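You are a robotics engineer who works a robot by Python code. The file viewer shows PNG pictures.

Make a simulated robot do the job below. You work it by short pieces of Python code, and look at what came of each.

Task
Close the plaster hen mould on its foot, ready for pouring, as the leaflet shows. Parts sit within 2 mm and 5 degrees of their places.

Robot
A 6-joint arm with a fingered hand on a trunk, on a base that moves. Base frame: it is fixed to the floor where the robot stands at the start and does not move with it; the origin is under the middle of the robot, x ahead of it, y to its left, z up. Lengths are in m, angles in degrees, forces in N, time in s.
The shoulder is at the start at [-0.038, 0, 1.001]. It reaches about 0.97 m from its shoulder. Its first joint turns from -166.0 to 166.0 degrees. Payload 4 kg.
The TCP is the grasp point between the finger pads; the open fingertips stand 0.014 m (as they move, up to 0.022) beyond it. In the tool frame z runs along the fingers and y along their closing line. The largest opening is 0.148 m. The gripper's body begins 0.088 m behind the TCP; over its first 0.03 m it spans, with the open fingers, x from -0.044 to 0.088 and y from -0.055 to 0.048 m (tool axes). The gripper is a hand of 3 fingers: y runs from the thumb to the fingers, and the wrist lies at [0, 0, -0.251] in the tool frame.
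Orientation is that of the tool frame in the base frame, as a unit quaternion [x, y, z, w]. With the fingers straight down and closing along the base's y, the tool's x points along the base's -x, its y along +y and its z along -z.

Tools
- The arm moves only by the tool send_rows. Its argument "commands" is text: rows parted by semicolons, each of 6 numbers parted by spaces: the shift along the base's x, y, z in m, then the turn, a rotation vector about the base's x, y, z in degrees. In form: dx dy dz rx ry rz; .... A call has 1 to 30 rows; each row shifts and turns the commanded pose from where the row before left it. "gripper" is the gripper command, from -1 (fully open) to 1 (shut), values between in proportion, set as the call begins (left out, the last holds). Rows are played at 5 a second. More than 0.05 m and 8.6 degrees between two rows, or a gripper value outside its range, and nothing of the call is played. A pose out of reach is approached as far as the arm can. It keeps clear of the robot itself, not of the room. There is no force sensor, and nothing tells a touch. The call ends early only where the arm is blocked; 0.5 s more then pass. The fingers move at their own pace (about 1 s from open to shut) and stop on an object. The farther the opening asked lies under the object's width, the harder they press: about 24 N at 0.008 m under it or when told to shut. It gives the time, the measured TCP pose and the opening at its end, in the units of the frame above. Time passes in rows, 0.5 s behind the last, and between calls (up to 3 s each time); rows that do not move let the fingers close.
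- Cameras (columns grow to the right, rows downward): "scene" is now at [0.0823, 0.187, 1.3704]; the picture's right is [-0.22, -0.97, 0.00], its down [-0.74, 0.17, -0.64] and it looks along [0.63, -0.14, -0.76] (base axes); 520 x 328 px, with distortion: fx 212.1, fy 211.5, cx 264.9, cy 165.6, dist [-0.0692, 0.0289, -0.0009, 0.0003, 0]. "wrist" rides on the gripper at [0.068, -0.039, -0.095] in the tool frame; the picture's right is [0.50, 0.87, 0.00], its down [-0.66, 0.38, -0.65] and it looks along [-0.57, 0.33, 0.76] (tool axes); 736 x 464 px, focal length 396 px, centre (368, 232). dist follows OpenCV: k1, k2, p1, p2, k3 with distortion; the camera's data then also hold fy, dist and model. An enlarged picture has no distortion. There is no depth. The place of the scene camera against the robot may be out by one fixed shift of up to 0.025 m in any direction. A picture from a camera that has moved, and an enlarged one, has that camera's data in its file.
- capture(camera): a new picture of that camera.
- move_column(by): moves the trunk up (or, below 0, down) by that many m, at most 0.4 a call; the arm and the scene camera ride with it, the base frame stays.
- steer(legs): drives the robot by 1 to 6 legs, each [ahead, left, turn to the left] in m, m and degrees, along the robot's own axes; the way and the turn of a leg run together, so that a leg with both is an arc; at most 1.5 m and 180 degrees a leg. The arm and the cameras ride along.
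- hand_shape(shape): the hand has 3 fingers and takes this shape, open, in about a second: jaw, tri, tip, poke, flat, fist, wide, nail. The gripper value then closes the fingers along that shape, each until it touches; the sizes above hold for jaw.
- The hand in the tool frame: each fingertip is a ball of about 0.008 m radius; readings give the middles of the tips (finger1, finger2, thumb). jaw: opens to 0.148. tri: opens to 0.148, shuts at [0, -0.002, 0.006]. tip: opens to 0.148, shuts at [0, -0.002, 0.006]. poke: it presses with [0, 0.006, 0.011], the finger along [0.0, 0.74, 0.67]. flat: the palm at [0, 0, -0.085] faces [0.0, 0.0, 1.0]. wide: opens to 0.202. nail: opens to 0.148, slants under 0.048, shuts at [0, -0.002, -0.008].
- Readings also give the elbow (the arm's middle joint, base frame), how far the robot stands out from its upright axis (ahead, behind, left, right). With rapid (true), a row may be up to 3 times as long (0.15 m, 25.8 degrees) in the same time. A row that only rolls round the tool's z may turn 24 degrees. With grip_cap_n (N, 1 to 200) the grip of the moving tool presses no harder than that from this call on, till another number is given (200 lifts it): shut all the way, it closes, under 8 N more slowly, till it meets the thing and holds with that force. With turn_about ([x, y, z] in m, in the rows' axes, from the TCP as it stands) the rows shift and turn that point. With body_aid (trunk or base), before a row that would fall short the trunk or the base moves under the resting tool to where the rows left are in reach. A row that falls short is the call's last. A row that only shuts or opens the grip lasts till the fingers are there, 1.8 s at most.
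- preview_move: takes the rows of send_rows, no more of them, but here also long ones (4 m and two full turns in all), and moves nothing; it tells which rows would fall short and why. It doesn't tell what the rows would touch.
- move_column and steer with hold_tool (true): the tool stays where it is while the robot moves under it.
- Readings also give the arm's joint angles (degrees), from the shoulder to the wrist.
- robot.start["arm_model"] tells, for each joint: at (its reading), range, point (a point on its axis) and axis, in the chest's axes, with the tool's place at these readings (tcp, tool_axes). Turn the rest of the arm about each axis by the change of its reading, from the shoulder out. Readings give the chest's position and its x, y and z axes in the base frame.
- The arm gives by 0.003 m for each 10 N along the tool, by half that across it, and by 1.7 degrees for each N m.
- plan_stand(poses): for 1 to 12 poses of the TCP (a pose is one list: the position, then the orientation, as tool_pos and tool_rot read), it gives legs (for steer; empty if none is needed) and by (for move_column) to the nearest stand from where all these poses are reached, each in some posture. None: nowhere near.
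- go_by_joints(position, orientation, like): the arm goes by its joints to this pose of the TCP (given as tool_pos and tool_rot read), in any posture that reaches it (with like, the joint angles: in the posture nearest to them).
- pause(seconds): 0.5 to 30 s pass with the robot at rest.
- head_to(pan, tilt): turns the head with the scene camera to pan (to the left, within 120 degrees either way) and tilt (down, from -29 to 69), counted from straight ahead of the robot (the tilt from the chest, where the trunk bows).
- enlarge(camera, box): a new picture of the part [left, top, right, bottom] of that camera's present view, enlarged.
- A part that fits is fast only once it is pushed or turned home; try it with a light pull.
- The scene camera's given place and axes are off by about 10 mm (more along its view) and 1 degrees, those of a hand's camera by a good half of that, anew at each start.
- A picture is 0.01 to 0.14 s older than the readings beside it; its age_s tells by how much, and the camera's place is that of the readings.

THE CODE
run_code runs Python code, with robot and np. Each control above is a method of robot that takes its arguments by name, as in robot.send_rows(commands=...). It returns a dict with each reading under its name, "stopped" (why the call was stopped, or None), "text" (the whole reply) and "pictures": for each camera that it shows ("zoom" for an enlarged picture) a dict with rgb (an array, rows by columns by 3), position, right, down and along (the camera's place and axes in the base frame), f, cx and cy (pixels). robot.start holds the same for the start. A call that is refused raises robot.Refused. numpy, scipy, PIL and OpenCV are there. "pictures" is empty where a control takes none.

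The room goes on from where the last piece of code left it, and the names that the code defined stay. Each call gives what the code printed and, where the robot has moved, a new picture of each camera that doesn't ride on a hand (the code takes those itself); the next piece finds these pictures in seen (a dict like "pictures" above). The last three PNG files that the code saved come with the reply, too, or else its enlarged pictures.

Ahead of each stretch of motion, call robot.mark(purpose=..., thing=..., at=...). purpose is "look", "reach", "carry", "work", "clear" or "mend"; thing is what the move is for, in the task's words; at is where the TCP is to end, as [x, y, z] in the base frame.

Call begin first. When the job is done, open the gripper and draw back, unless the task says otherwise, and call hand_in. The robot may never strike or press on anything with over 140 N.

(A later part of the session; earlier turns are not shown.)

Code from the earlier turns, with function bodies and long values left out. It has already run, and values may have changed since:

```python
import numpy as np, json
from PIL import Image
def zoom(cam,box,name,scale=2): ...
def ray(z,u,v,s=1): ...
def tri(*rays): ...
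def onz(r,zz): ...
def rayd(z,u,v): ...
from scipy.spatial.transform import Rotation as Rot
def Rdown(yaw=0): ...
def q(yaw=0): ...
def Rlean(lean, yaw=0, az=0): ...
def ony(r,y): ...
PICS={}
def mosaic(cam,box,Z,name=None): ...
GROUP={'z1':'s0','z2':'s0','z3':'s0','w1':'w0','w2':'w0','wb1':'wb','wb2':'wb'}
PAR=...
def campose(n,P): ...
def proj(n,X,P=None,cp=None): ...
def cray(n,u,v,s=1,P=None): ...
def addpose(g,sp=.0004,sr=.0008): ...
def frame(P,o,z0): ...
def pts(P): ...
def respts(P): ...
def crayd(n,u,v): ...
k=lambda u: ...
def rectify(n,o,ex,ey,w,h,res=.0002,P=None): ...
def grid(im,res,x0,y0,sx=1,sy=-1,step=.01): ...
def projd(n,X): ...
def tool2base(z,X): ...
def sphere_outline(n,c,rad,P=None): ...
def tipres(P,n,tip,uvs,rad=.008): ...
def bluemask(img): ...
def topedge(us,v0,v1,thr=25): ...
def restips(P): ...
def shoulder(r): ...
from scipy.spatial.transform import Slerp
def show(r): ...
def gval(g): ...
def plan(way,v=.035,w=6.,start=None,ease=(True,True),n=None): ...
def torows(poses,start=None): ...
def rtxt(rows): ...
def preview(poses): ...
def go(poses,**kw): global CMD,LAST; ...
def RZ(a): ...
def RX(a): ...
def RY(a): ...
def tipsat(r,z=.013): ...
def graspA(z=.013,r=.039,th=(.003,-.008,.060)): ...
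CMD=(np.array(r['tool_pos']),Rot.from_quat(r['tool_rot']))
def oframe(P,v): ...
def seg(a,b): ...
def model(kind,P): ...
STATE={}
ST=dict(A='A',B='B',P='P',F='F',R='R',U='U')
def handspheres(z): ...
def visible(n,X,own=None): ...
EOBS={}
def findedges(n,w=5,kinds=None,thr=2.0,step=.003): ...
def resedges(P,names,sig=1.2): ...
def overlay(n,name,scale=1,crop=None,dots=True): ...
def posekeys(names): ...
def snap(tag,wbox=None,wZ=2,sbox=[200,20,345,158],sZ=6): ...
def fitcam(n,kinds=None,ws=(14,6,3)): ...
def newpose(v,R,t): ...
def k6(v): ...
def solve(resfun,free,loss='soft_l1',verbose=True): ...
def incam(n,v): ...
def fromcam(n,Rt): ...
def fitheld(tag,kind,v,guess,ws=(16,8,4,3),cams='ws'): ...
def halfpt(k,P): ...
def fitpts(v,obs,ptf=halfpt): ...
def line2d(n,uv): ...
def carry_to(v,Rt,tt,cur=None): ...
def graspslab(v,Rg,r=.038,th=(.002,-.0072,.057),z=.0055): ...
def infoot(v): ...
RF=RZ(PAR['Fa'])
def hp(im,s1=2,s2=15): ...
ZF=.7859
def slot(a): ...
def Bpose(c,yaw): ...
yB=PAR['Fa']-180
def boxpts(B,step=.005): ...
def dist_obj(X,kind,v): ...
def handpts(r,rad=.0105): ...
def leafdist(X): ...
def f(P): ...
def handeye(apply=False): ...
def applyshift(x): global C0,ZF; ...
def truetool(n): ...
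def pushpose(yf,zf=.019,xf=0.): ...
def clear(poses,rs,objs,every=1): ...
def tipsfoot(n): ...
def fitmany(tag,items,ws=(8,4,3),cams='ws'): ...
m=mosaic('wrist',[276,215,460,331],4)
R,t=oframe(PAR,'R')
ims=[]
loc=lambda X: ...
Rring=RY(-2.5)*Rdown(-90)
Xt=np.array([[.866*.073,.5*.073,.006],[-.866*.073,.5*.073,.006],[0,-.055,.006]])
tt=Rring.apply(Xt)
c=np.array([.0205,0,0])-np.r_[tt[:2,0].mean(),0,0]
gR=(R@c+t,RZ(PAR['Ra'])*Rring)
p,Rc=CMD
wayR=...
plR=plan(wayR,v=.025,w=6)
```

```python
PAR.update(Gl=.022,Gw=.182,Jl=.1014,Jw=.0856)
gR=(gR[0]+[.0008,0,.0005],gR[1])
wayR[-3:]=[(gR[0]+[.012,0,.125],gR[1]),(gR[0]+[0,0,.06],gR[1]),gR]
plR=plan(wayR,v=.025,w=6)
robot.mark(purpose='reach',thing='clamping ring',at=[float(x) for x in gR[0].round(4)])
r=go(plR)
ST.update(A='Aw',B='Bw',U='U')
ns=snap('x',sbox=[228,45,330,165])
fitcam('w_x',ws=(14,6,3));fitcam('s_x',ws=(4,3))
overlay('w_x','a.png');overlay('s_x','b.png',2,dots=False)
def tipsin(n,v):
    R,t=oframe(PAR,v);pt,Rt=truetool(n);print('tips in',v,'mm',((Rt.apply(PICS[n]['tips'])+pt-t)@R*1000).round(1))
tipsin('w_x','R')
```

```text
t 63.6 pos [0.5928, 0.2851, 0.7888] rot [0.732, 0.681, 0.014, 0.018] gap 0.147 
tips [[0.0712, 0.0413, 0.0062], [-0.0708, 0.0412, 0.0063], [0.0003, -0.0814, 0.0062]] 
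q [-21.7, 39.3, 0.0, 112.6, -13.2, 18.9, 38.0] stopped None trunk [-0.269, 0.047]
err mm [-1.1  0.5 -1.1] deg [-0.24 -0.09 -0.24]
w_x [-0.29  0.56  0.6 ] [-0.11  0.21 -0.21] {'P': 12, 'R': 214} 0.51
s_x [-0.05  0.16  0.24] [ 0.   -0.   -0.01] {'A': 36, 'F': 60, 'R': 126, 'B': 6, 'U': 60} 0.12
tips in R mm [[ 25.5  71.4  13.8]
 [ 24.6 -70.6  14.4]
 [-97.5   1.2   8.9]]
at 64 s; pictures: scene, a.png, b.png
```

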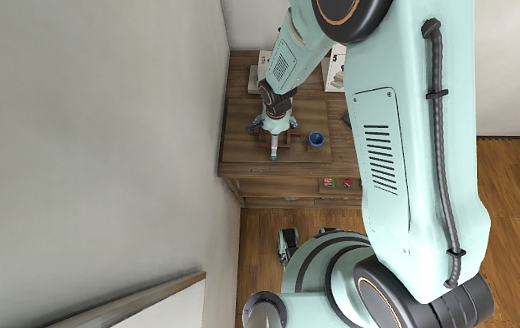

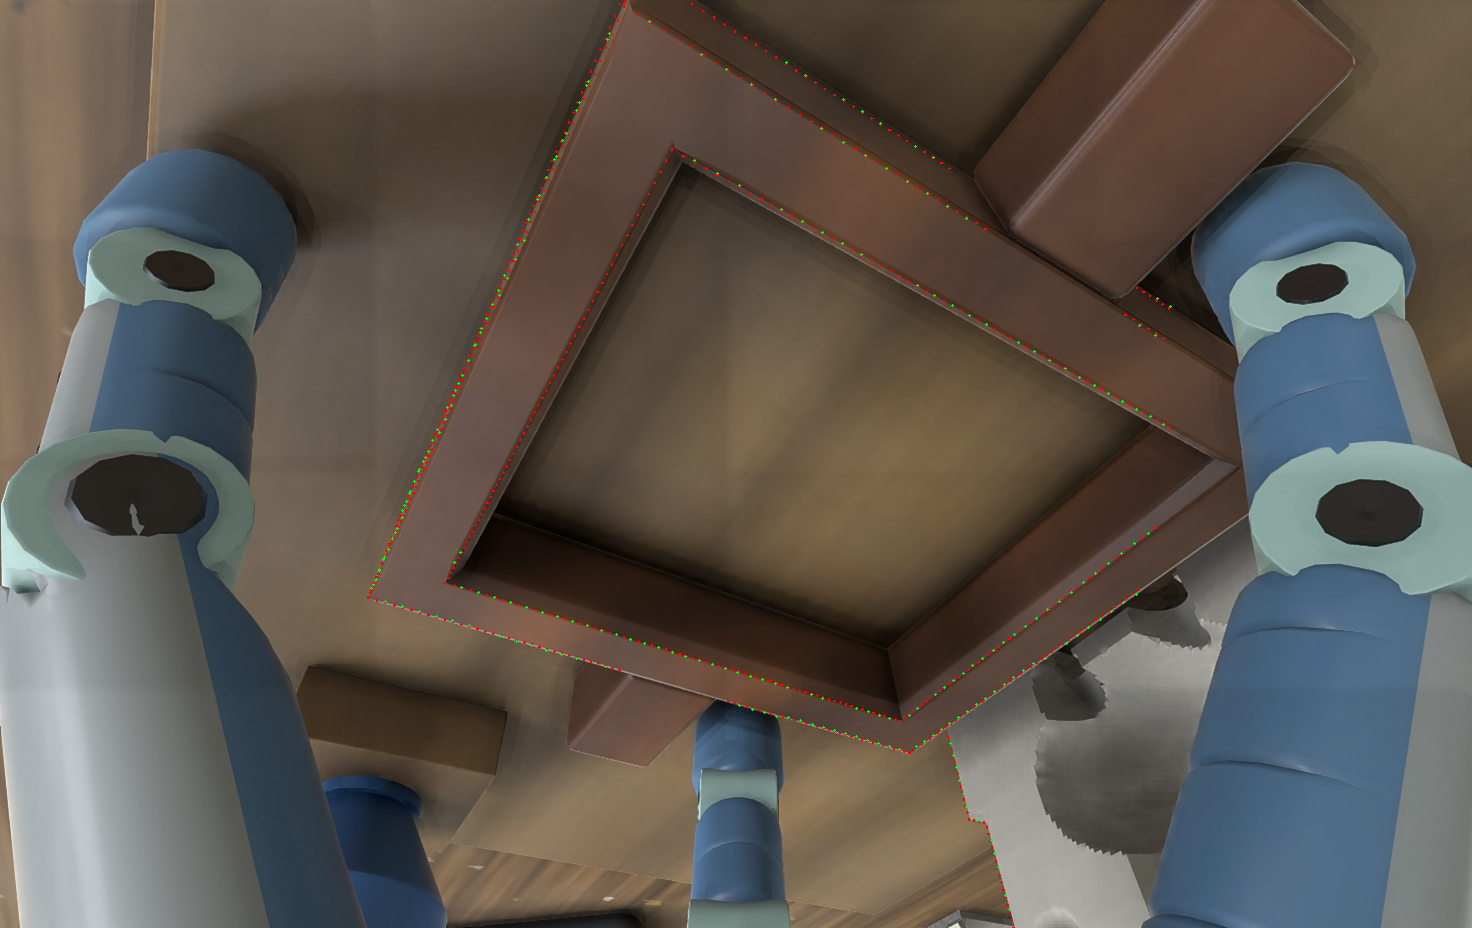

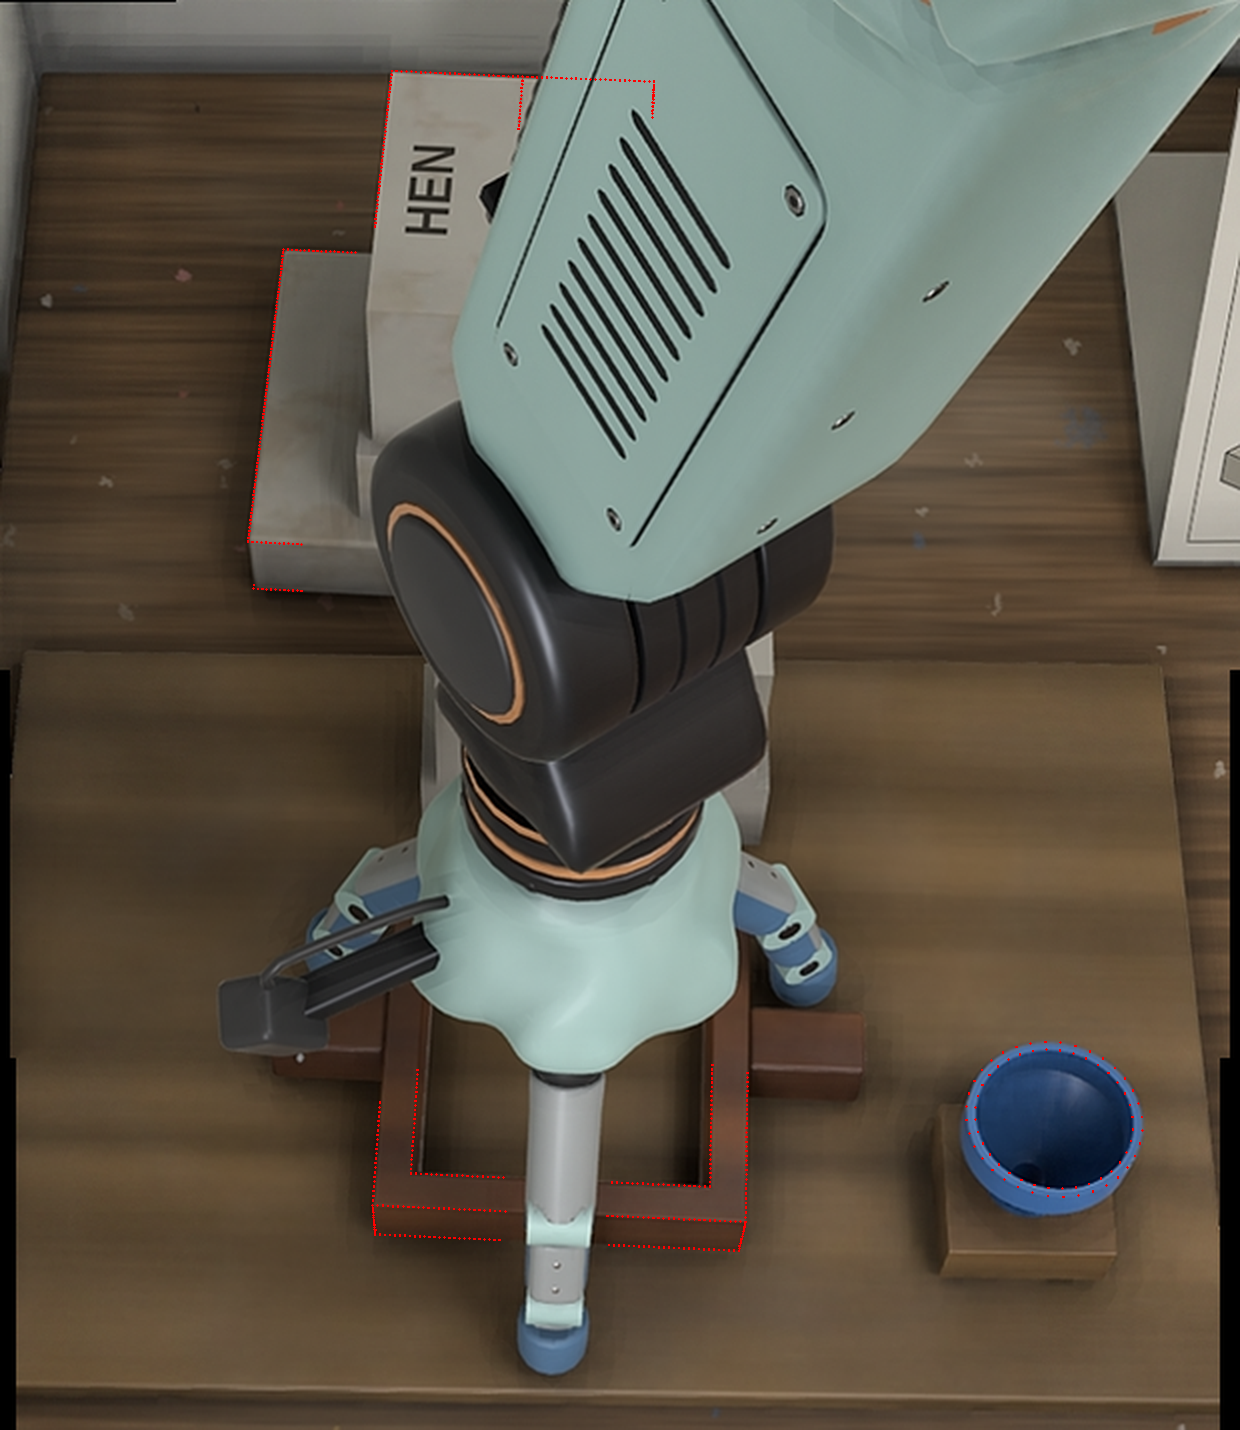

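```python
p,R=CMD
p=p+[0,0,.001]
r=go([(p,R)]*7,gripper=1.0,grip_cap_n=7.5)
ns=snap('y',sbox=[228,45,330,165])
fitheld('y','R','Ry_',oframe(PAR,'R'),ws=(24,14,6,3))
overlay('w_y','a.png');overlay('s_y','b.png',2,dots=False)
tipsin('w_y','Ry_')
```

```text
t 65.1 pos [0.5943, 0.2841, 0.7887] rot [0.732, 0.681, 0.015, 0.018] gap 0.1274 
tips [[0.0622, 0.0371, 0.0067], [-0.0627, 0.0364, 0.0065], [-0.0005, -0.0668, 0.0055]] 
q [-21.7, 39.2, 0.0, 112.5, -13.0, 19.1, 37.7] stopped None trunk [-0.269, 0.047]
err mm [ 0.4 -0.5 -2.2] deg [-0.16 -0.17 -0.23]
Ry_x=0.6046±0.0003; Ry_y=0.2838±0.0002; Ry_z_=0.7706±0.0004; Ry_r=0.8515±0.1280; Ry_p=0.6328±0.1183; Ry_a=-3.8494±0.1148
w_y [-2.21  0.26 -0.52] [-0.02 -0.01  0.44] {'P': 15, 'R': 211} 0.45
s_y [-0.01  0.12  0.22] [ 0.01 -0.   -0.  ] {'A': 34, 'F': 62, 'R': 116, 'B': 7, 'U': 61} 0.19
tips in Ry_ mm [[ 25.3  62.9  13.5]
 [ 24.9 -62.   15.9]
 [-78.3  -0.2   9.7]]
at 66 s; pictures: scene, a.png, b.png
```

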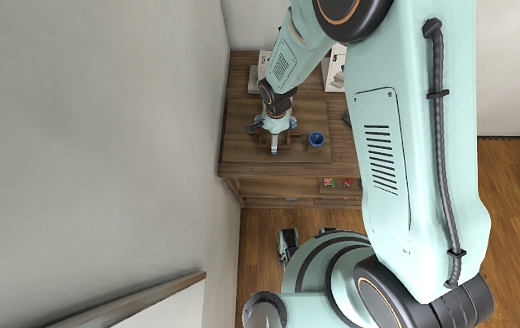

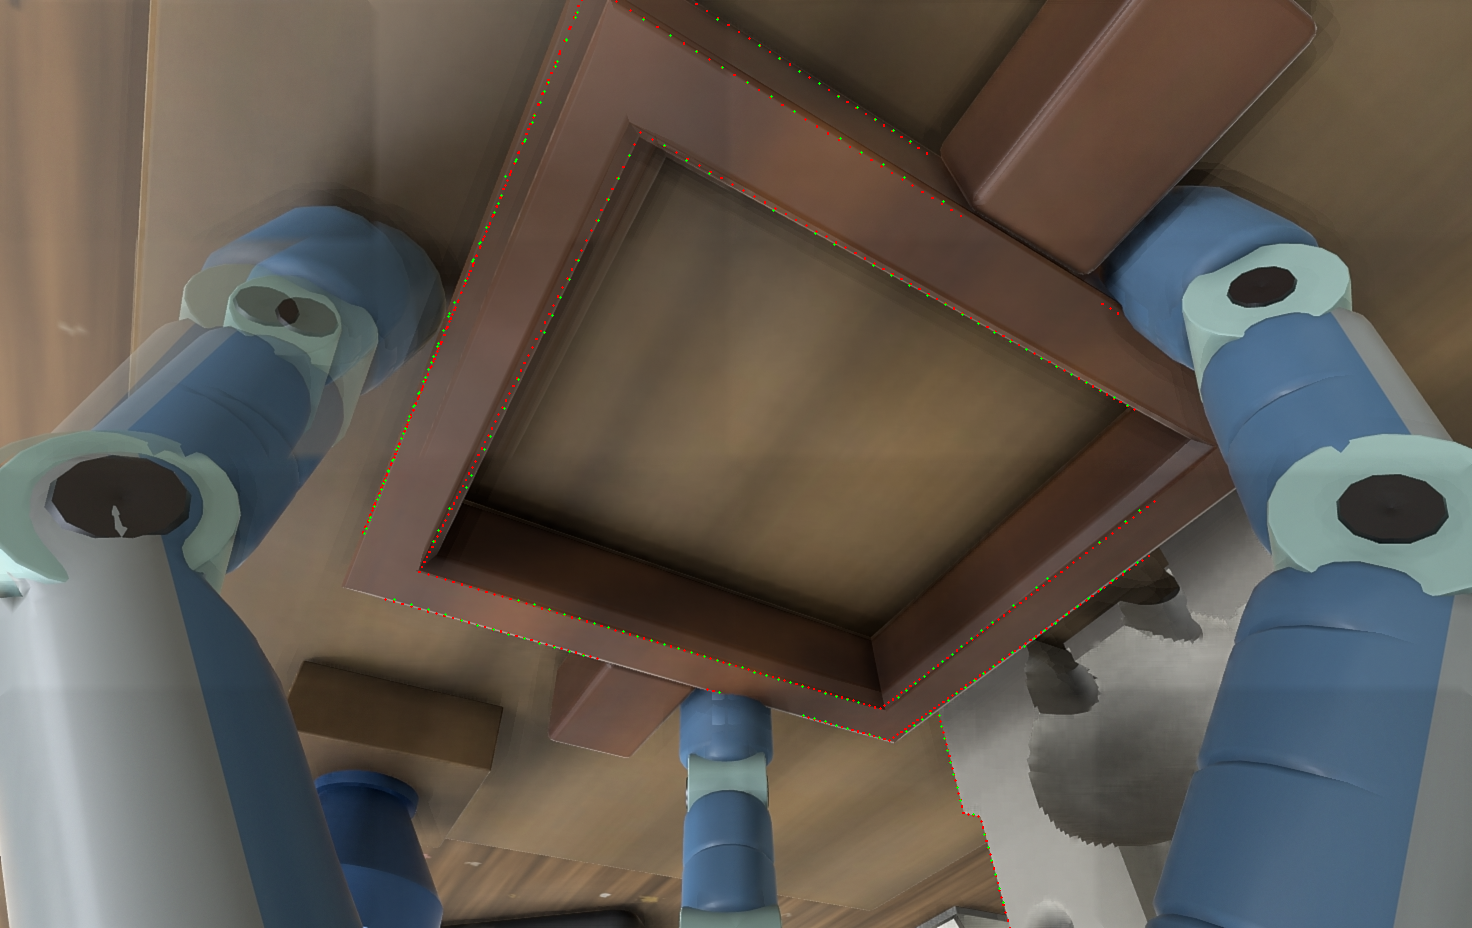

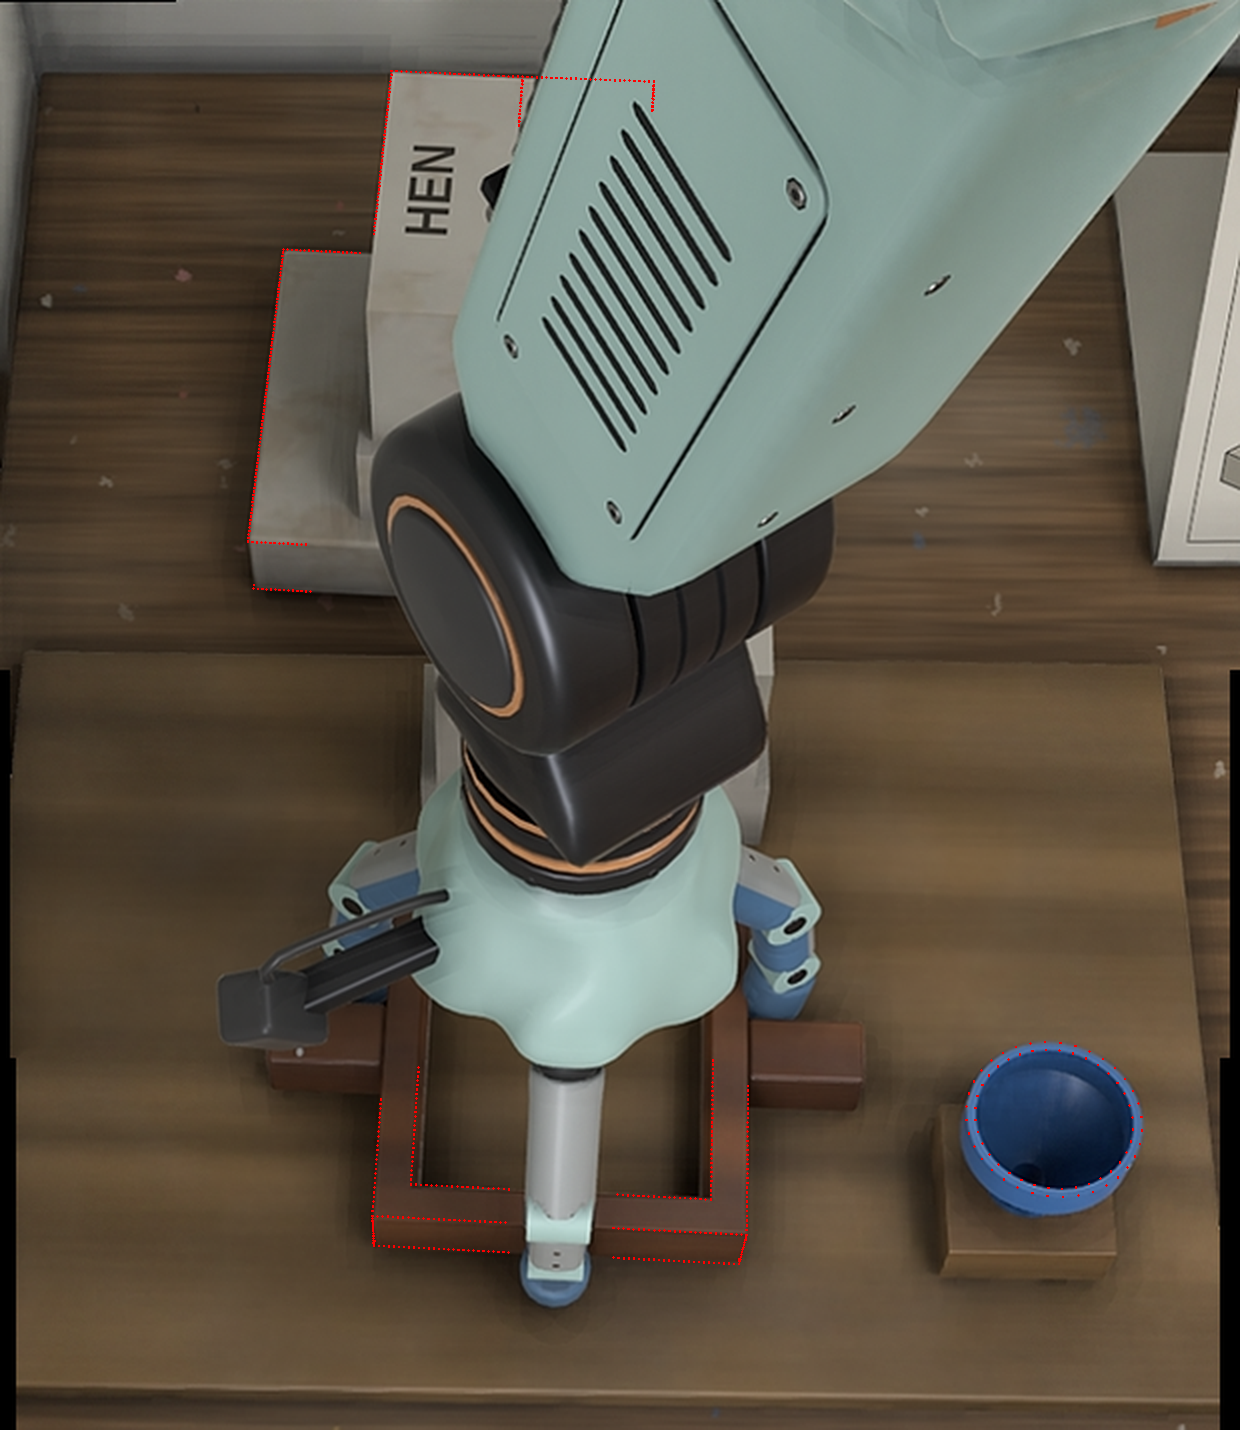

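```python
r=robot.capture(camera='wrist');print([k_ for k_ in r],r['text'][:600])
if 'fingertips' in r and r.get('fingertips') is not None: LAST=r
ns=snap('y2',sbox=[228,45,330,165])
for n in ns: STATE[n]['R']='Ry_'
overlay('w_y2','a.png');overlay('s_y2','b.png',2,dots=False)
```

```text
['stopped', 'text', 'taken', 'pictures'] taken
at 66 s; pictures: a.png, b.png
```

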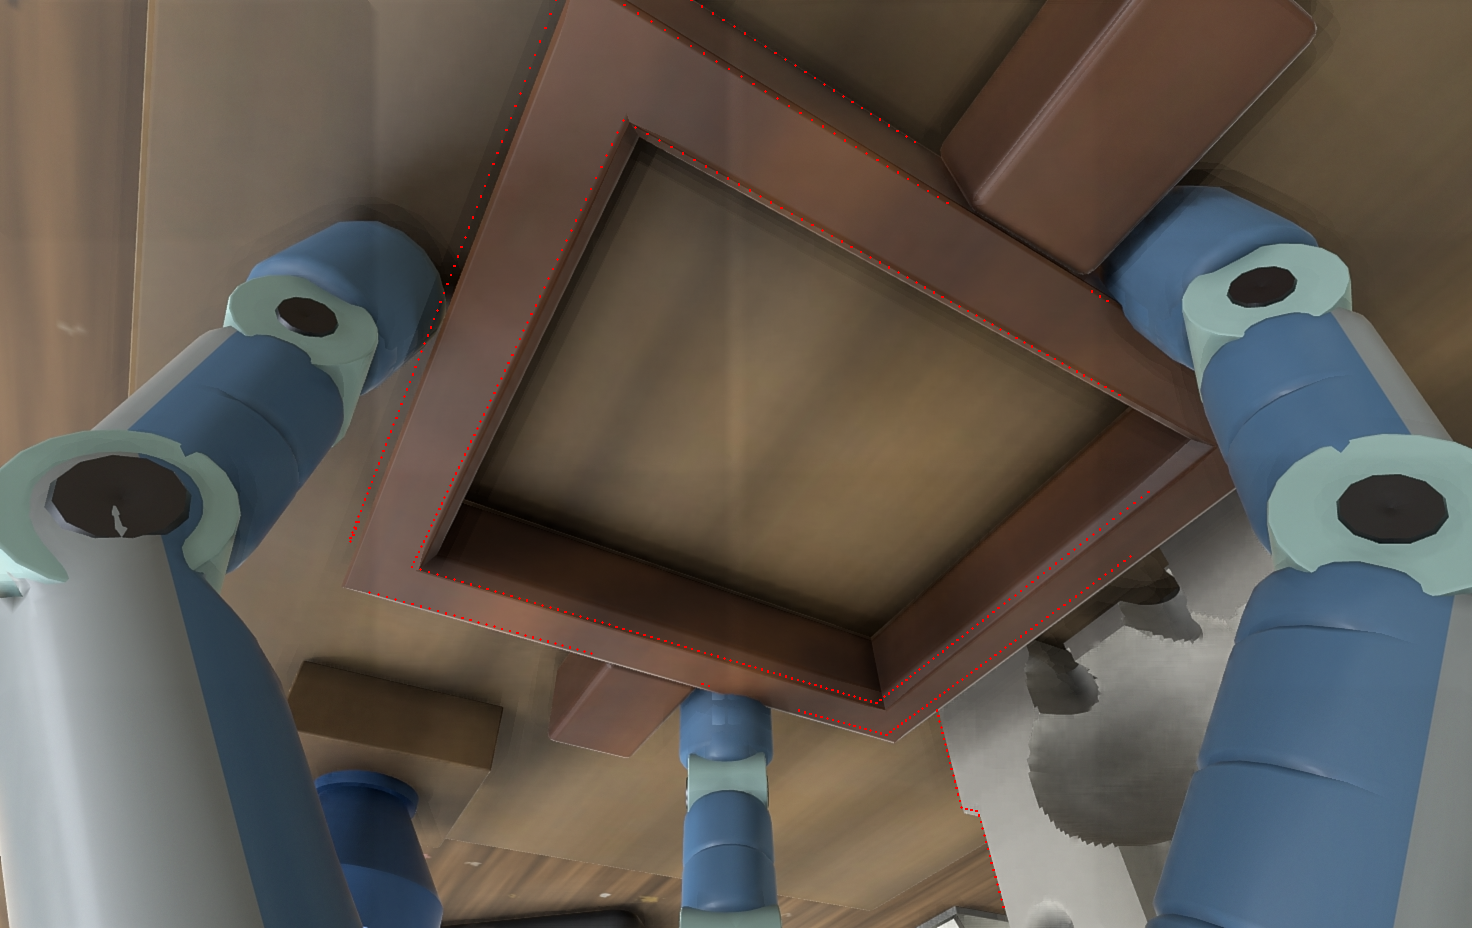

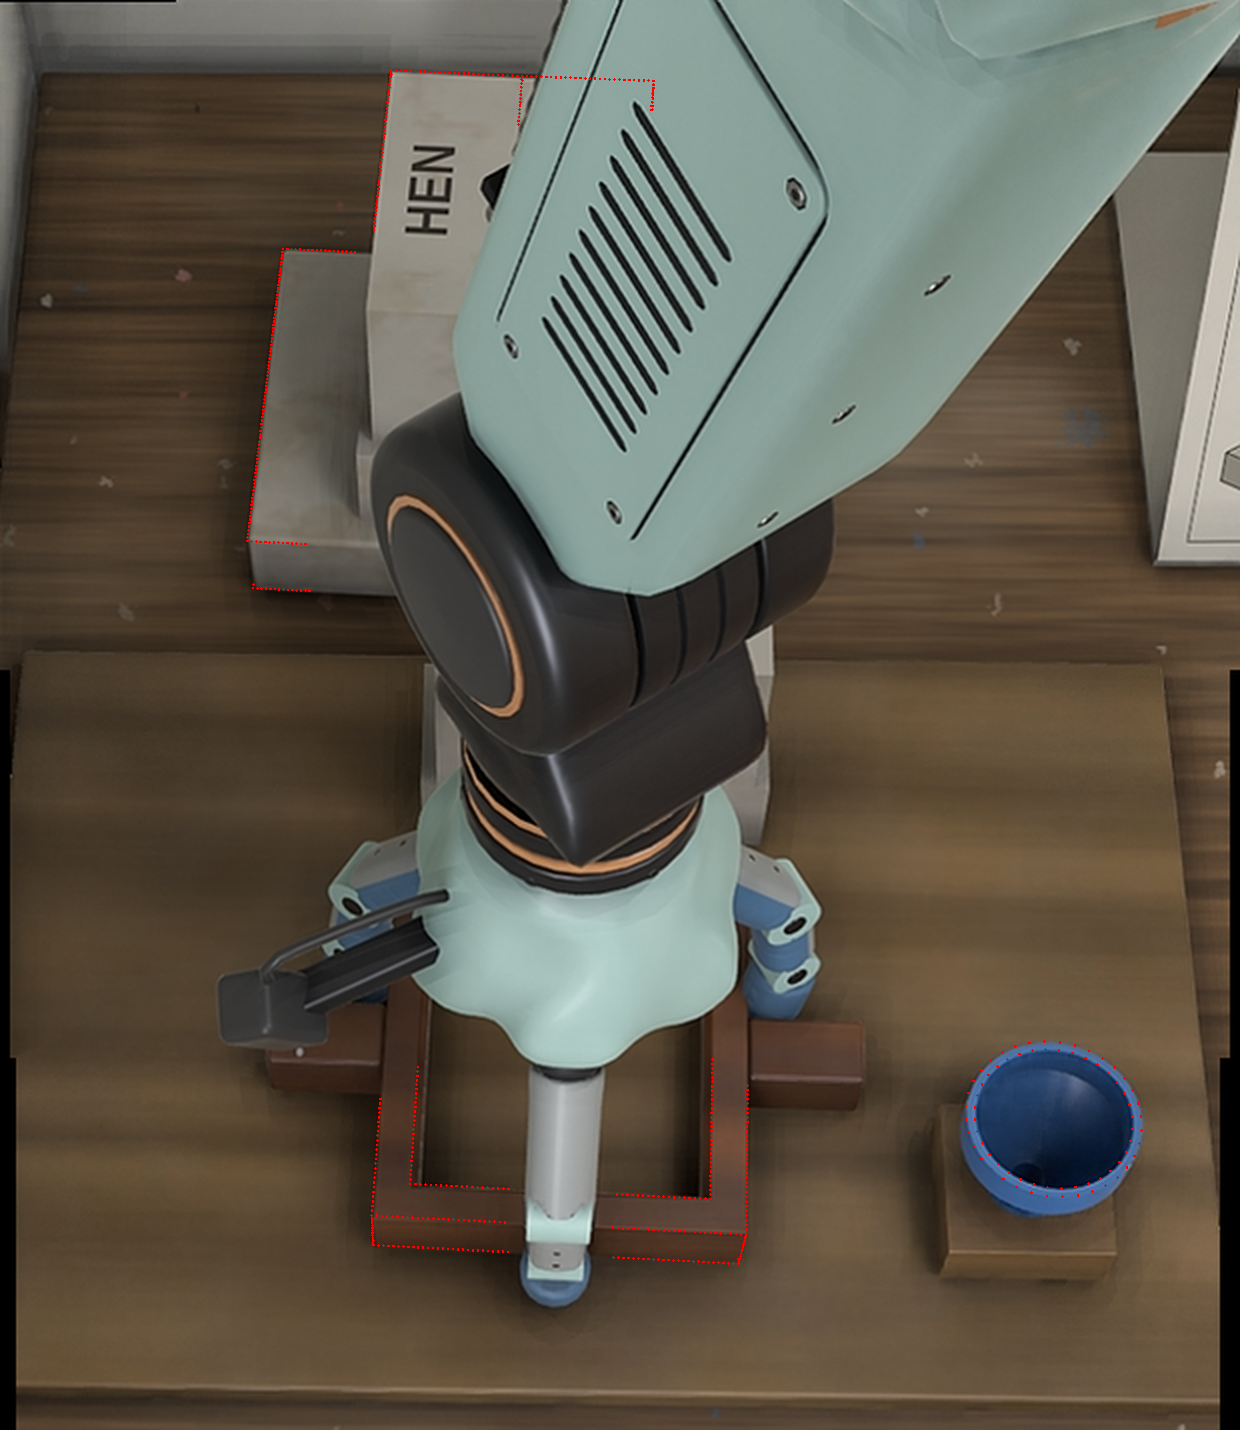

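```python
def bright(img,g=.6): return (255*(img/255.)**g).astype(np.uint8)
m=mosaic('wrist',[385,295,508,373],6,'w_y3');GROUP['w_y3']='w_y2';STATE['w_y3']=STATE['w_y2'];Image.fromarray(bright(m['rgb'])).save('a.png')
m=mosaic('wrist',[265,30,388,108],6,'w_y4');GROUP['w_y4']='w_y2';STATE['w_y4']=STATE['w_y2'];Image.fromarray(bright(m['rgb'])).save('b.png')
m=mosaic('wrist',[510,175,633,253],6,'w_y5');GROUP['w_y5']='w_y2';STATE['w_y5']=STATE['w_y2'];Image.fromarray(bright(m['rgb'])).save('c.png')
```

```text
at 66 s; pictures: a.png, b.png, c.png
```

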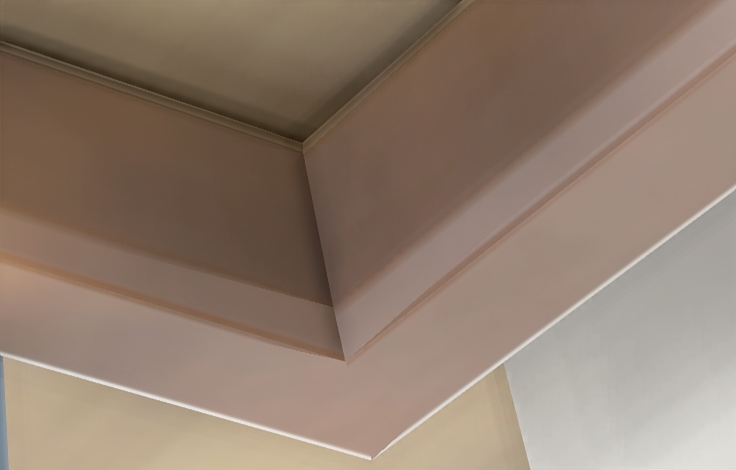

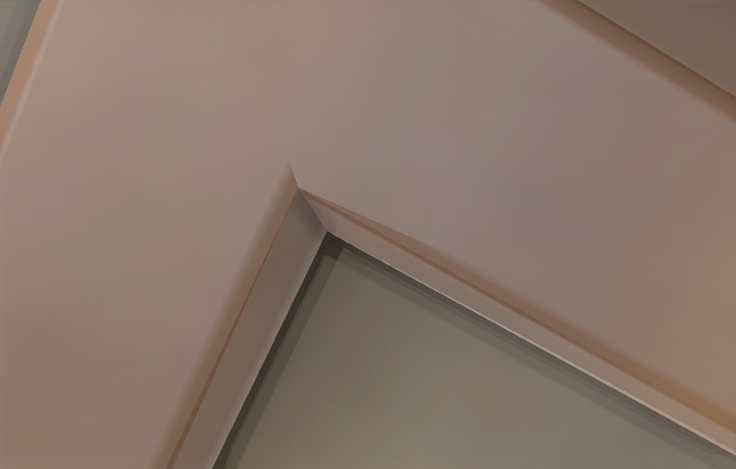

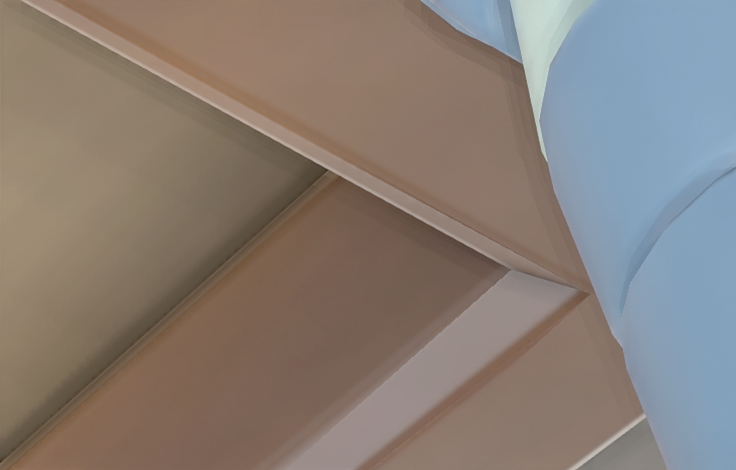

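```python
PAR.update(Ic=.003,Ib=.003)
def ringpt(k,P):
    sx={'F':1,'N':-1}[k[1]];sy={'L':1,'R':-1}[k[2]]
    a,b,z={'o':(P['Rl'],P['Rw'],P['Rh']),'i':(P['Il'],P['Iw'],P['Rh']),'j':(P['Jl'],P['Jw'],P['Rh']-P['Ic']),'k':(P['Jl'],P['Jw'],P['Ib'])}[k[0]]
    return np.array([sx*a/2,sy*b/2,z])
obs=[('w_y3',dict(oFR=(372,459),iFR=(346,360),jFR=(334,306),kFR=(303,150))),('w_y4',dict(iNL=(298,188),jNL=(327,232))),('w_y5',dict(iFL=(585,292),jFL=(511,270))),('w_y2',dict(oNR=(344,587),iNR=(421,570)))]
PAR.update({'Ry_z_':PAR['zb'],'Ry_r':0,'Ry_p':0})
for k_ in posekeys(['w_y2']): PAR[k_]=0.
findedges('w_y2',8,['P']);findedges('s_y2',3)
def f(P):
    R,t=oframe(P,'Ry_')
    return np.r_[np.concatenate([(proj(n,R@ringpt(k_,P)+t,P)[0]-uv)/(3 if n!='w_y2' else 1.5) for n,d in obs for k_,uv in d.items()]),resedges(P,['w_y2','s_y2'])]
s=solve(f,['Ry_x','Ry_y','Ry_a','Il','Iw','Jl','Jw','Ic','Ib']+posekeys(['w_y2','s_y2']));print(s.fun[:20].round(1))
print([round(PAR[k_],4) for k_ in posekeys(['w_y2'])])
overlay('w_y2','a.png')
```

```text
Ry_x=0.6055±0.0002; Ry_y=0.2838±0.0001; Ry_a=-3.5380±0.0798; Il=0.1053±0.0003; Iw=0.0894±0.0002; Jl=0.1015±0.0003; Jw=0.0856±0.0003; Ic=0.0029±0.0002; Ib=0.0026±0.0003
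[-0.1 -0.5 -0.1 -0.3  0.   0.4 -0.   0.   0.3  0.9 -0.2  0.   0.4  0.
 -0.2 -0.3 -1.1 -0.5 -1.2 -0.3]
[-0.0006, 0.0002, -0.0006, 0.0007, 0.0015, 0.0006]
at 66 s; pictures: a.png
```

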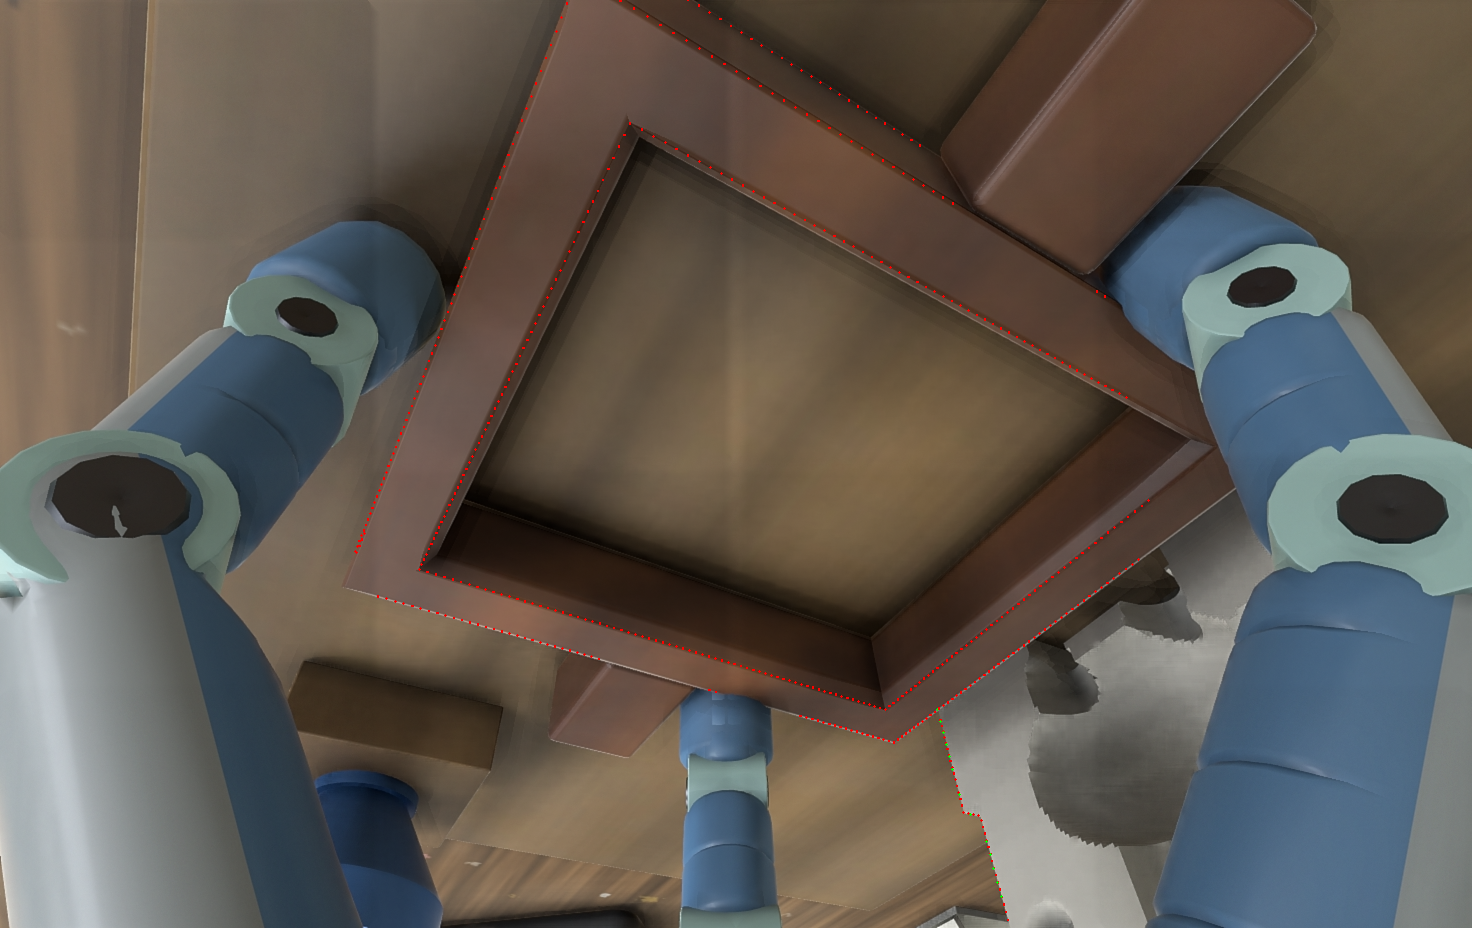

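```python
_model0=model
def model(kind,P):
    E,B=_model0(kind,P)
    if kind=='R':
        a,b,h,m,n=P['Rl']/2,P['Rw']/2,P['Rh'],P['Jl']/2,P['Jw']/2;g=P['Gl']/2;E=[]
        B[6:,0,2]=P['Ib'];B[6:,1,2]=h-P['Ic']
        for s in(-1,1):
            E+=[seg((s*a,-b,h),(s*a,b,h)),seg((-a,s*b,h),(-g-.002,s*b,h)),seg((g+.002,s*b,h),(a,s*b,h))]
            for zz in(h-P['Ic'],P['Ib']): E+=[seg((s*m,-n,zz),(s*m,n,zz)),seg((-m,s*n,zz),(m,s*n,zz))]
            E+=[seg((-a,s*b,0),(-g-.002,s*b,0))]
        E=np.array(E)
    return E,B
for n in list(EOBS): EOBS[n].pop('R',None)
hR=incam('w_y2','Ry_')
robot.mark(purpose='carry',thing='clamping ring',at=[float(x) for x in slot([-.014,0,.049]).round(4)])
p,R=CMD
r=go(plan([(p+[0,0,.022],R)],v=.008))
ns=snap('z',sbox=[228,45,330,165])
fitheld('z','R','Rz_',fromcam('w_z',hR),ws=(14,6,3))
overlay('w_z','a.png');overlay('s_z','b.png',2,dots=False)
tipsin('w_z','Rz_')
h2=incam('w_z','Rz_');print('change in hand',((h2[1]-hR[1])*1000).round(2),np.degrees(Rot.from_matrix(h2[0]@hR[0].T).magnitude()))
```

```text
t 67.2 pos [0.5932, 0.2849, 0.8124] rot [0.732, 0.681, 0.015, 0.018] gap 0.121 
tips [[0.062, 0.0322, 0.0064], [-0.0613, 0.0304, 0.0063], [0.0007, -0.0605, 0.0071]] 
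q [-21.9, 36.1, 0.0, 113.3, -11.7, 21.3, 36.5] stopped None trunk [-0.269, 0.047]
err mm [-0.7  0.3 -0.5] deg [-0.16 -0.17 -0.23]
Rz_x=0.6038±0.0003; Rz_y=0.2841±0.0001; Rz_z_=0.7915±0.0003; Rz_r=0.2389±0.1071; Rz_p=-1.5926±0.1064; Rz_a=-3.5286±0.1098
w_z [-1.35  0.58 -0.26] [-0.01 -0.01  0.11] {'P': 16, 'R': 187, 'U': 3} 0.33
s_z [0.12 0.1  0.04] [ 0.01 -0.   -0.01] {'A': 8, 'F': 56, 'R': 121, 'U': 62} 0.17
tips in Rz_ mm [[ 22.3  61.7  14.2]
 [ 19.8 -61.6  15.5]
 [-70.7   0.9  12.3]]
change in hand [-0.23 -0.79 -0.02] 1.6649982880950172
at 67 s; pictures: scene, a.png, b.png
```

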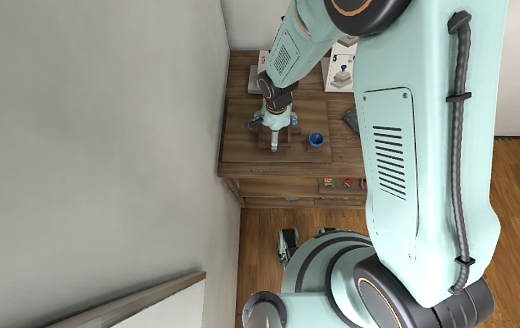

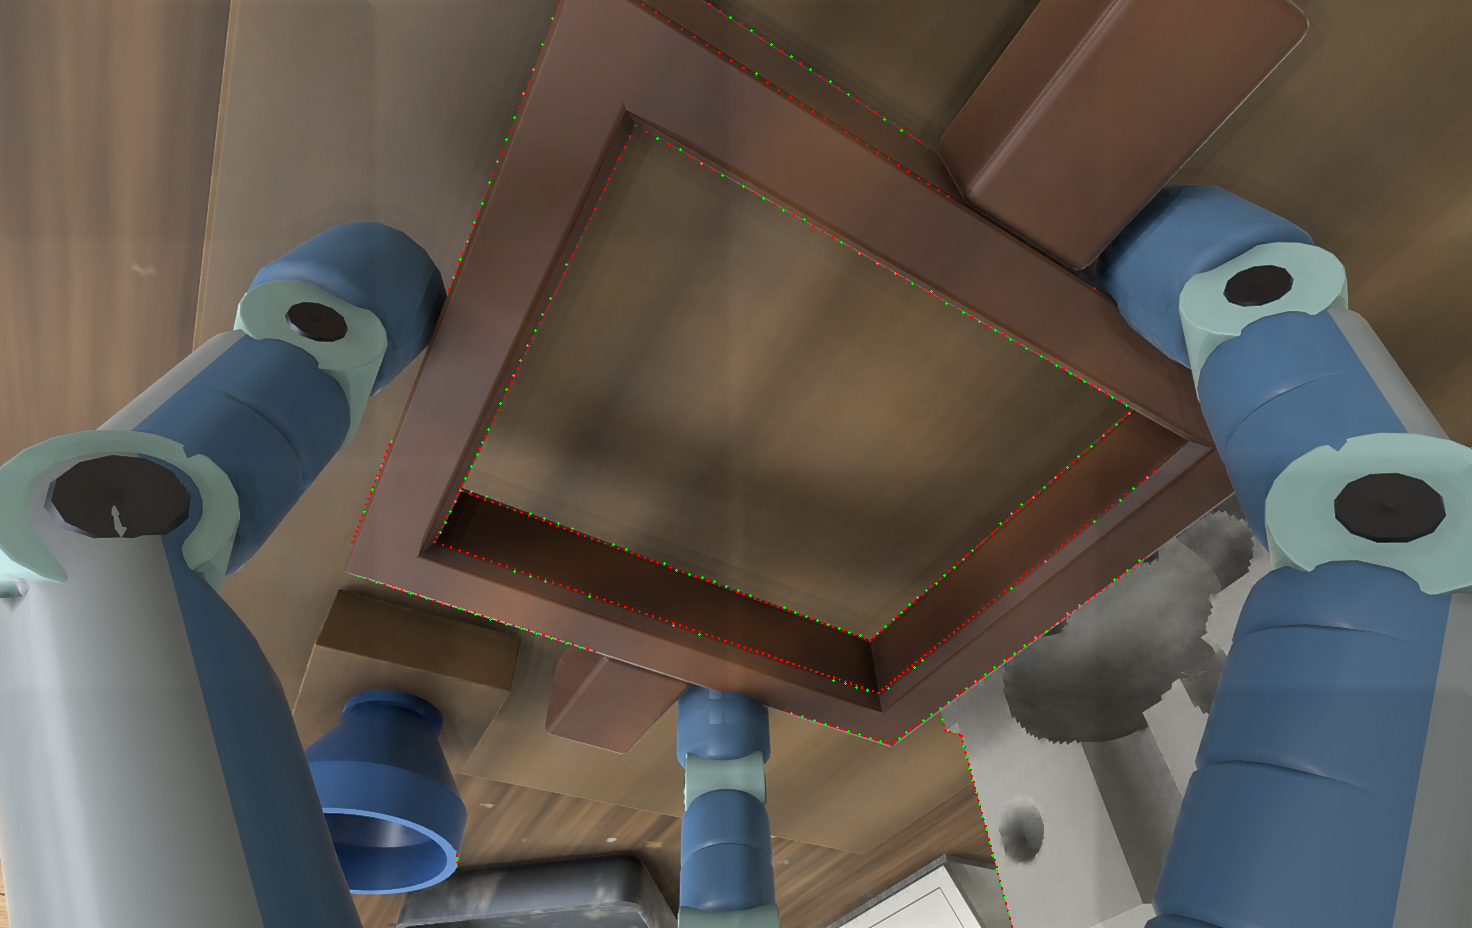

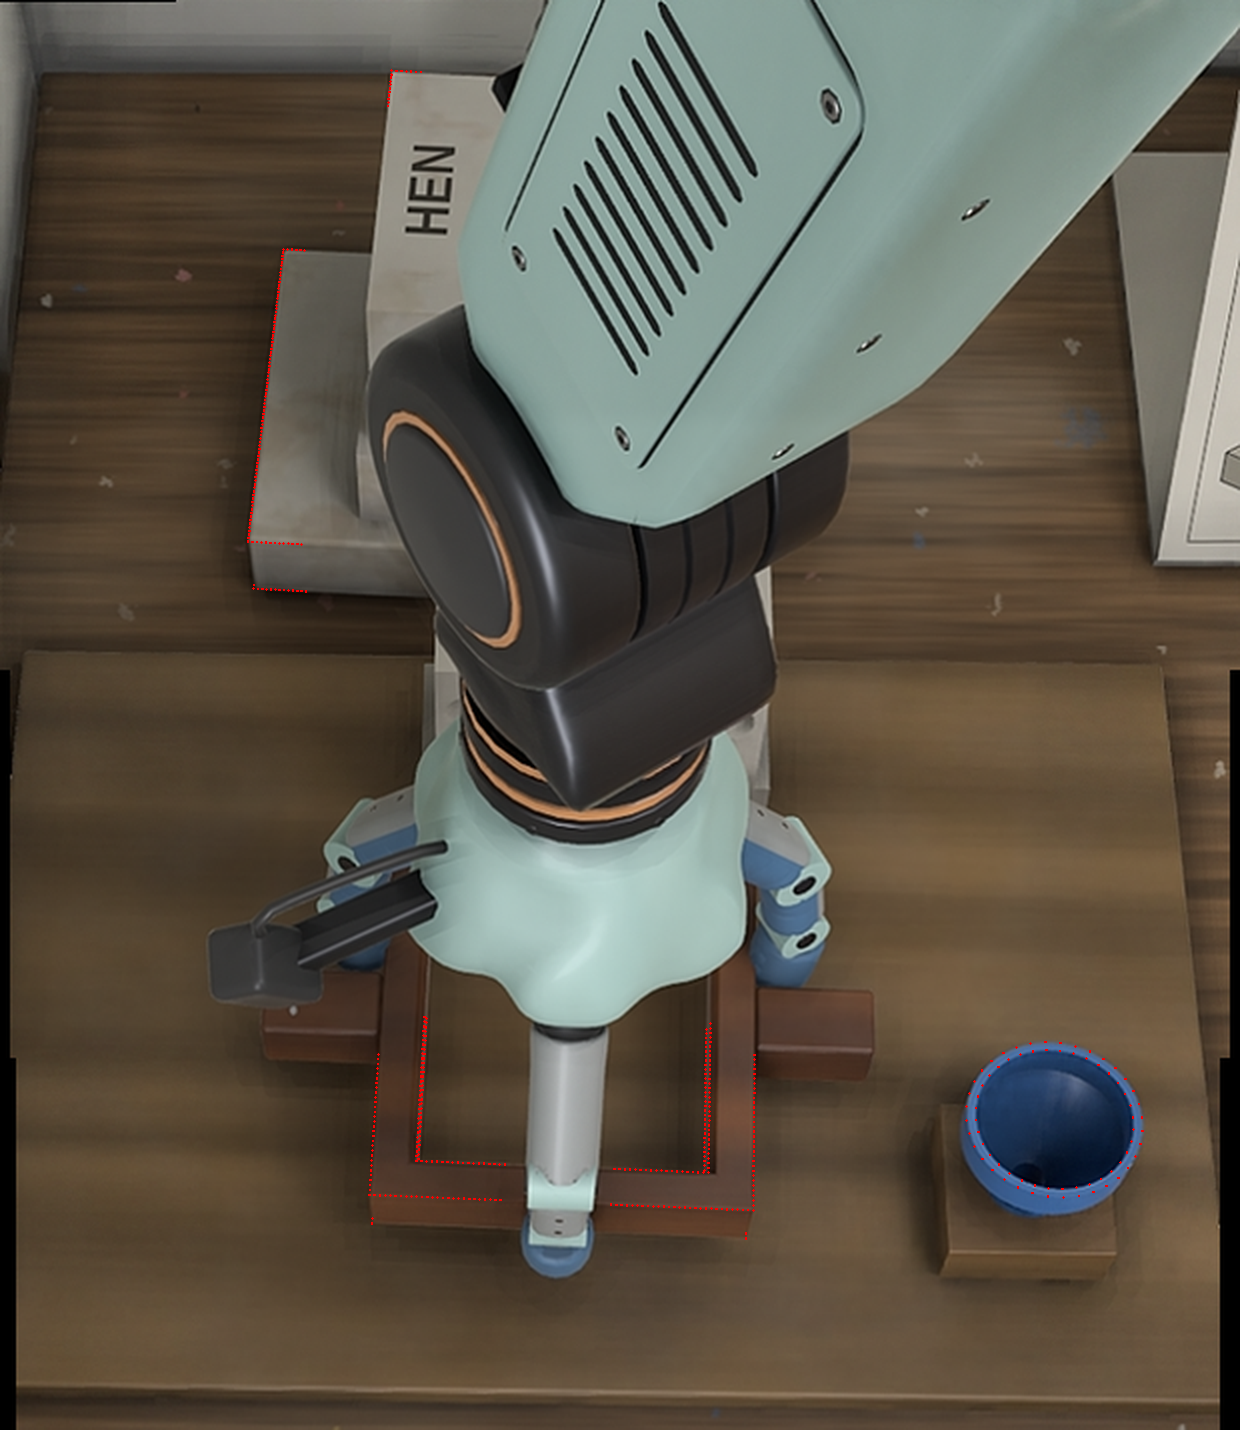

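```python
hR=h2
def mould():
    RA,tA=oframe(PAR,ST['A']);RB,tB=oframe(PAR,ST['B'])
    c=(RA@[0,PAR['T'],PAR['H']]+tA+RB@[0,PAR['T'],PAR['H']]+tB)/2
    return c,(PAR[ST['A']+'a']+(PAR[ST['B']+'a']-180))/2
cM,aM=mould();cM[2]=ZF+.085;print(cM,aM)
R0,t0=oframe(PAR,'Rz_')
way=[carry_to('Rz_',RZ(-3.8),np.r_[t0[:2],.85]),carry_to('Rz_',RZ(-4),np.array([.625,.285,.888])),carry_to('Rz_',RZ(-4.3),np.array([.74,.29,.898])),carry_to('Rz_',RZ(aM),cM+[-.008,0,.02]),carry_to('Rz_',RZ(aM),cM+[0,0,.008])]
pl=plan(way,v=.025,w=2)
Xr=CMD[1].inv().apply(boxpts(model('R',PAR)[1][:6])@R0.T+t0-CMD[0])
for p,R in pl:
    X=R.apply(Xr)+p;w=p-.251*R.as_matrix()[:,2]
    print(p.round(3),np.linalg.norm(w-shoulder(LAST)).round(3),{k_:int(1000*dist_obj(X,k_,v).min()) for k_,v in(('P','P'),('A','Aw'),('B','Bw'))})
_=preview(pl)
```

```text
[0.8591 0.2951 0.8731] -4.647323480838189
[0.594 0.285 0.822] 0.461 {'P': 22, 'A': 135, 'B': 134}
[0.594 0.285 0.841] 0.462 {'P': 22, 'A': 135, 'B': 134}
[0.594 0.285 0.865] 0.464 {'P': 22, 'A': 137, 'B': 137}
[0.599 0.285 0.889] 0.47 {'P': 21, 'A': 135, 'B': 135}
[0.614 0.286 0.909] 0.485 {'P': 32, 'A': 121, 'B': 121}
[0.632 0.286 0.913] 0.503 {'P': 36, 'A': 104, 'B': 103}
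[0.656 0.287 0.916] 0.525 {'P': 39, 'A': 82, 'B': 81}
[0.682 0.289 0.918] 0.551 {'P': 41, 'A': 57, 'B': 57}
[0.709 0.29  0.919] 0.577 {'P': 42, 'A': 35, 'B': 35}
[0.735 0.291 0.92 ] 0.601 {'P': 43, 'A': 24, 'B': 24}
[0.761 0.292 0.92 ] 0.627 {'P': 42, 'A': 24, 'B': 24}
[0.788 0.294 0.919] 0.653 {'P': 42, 'A': 23, 'B': 23}
[0.813 0.295 0.918] 0.677 {'P': 46, 'A': 22, 'B': 22}
[0.835 0.296 0.916] 0.698 {'P': 59, 'A': 20, 'B': 20}
[0.846 0.296 0.91 ] 0.709 {'P': 65, 'A': 15, 'B': 15}
[0.85  0.296 0.903] 0.712 {'P': 65, 'A': 8, 'B': 8}
16 rows, max 0.0272 0.7 every row is in reach
at 67 s; pictures: scene
```

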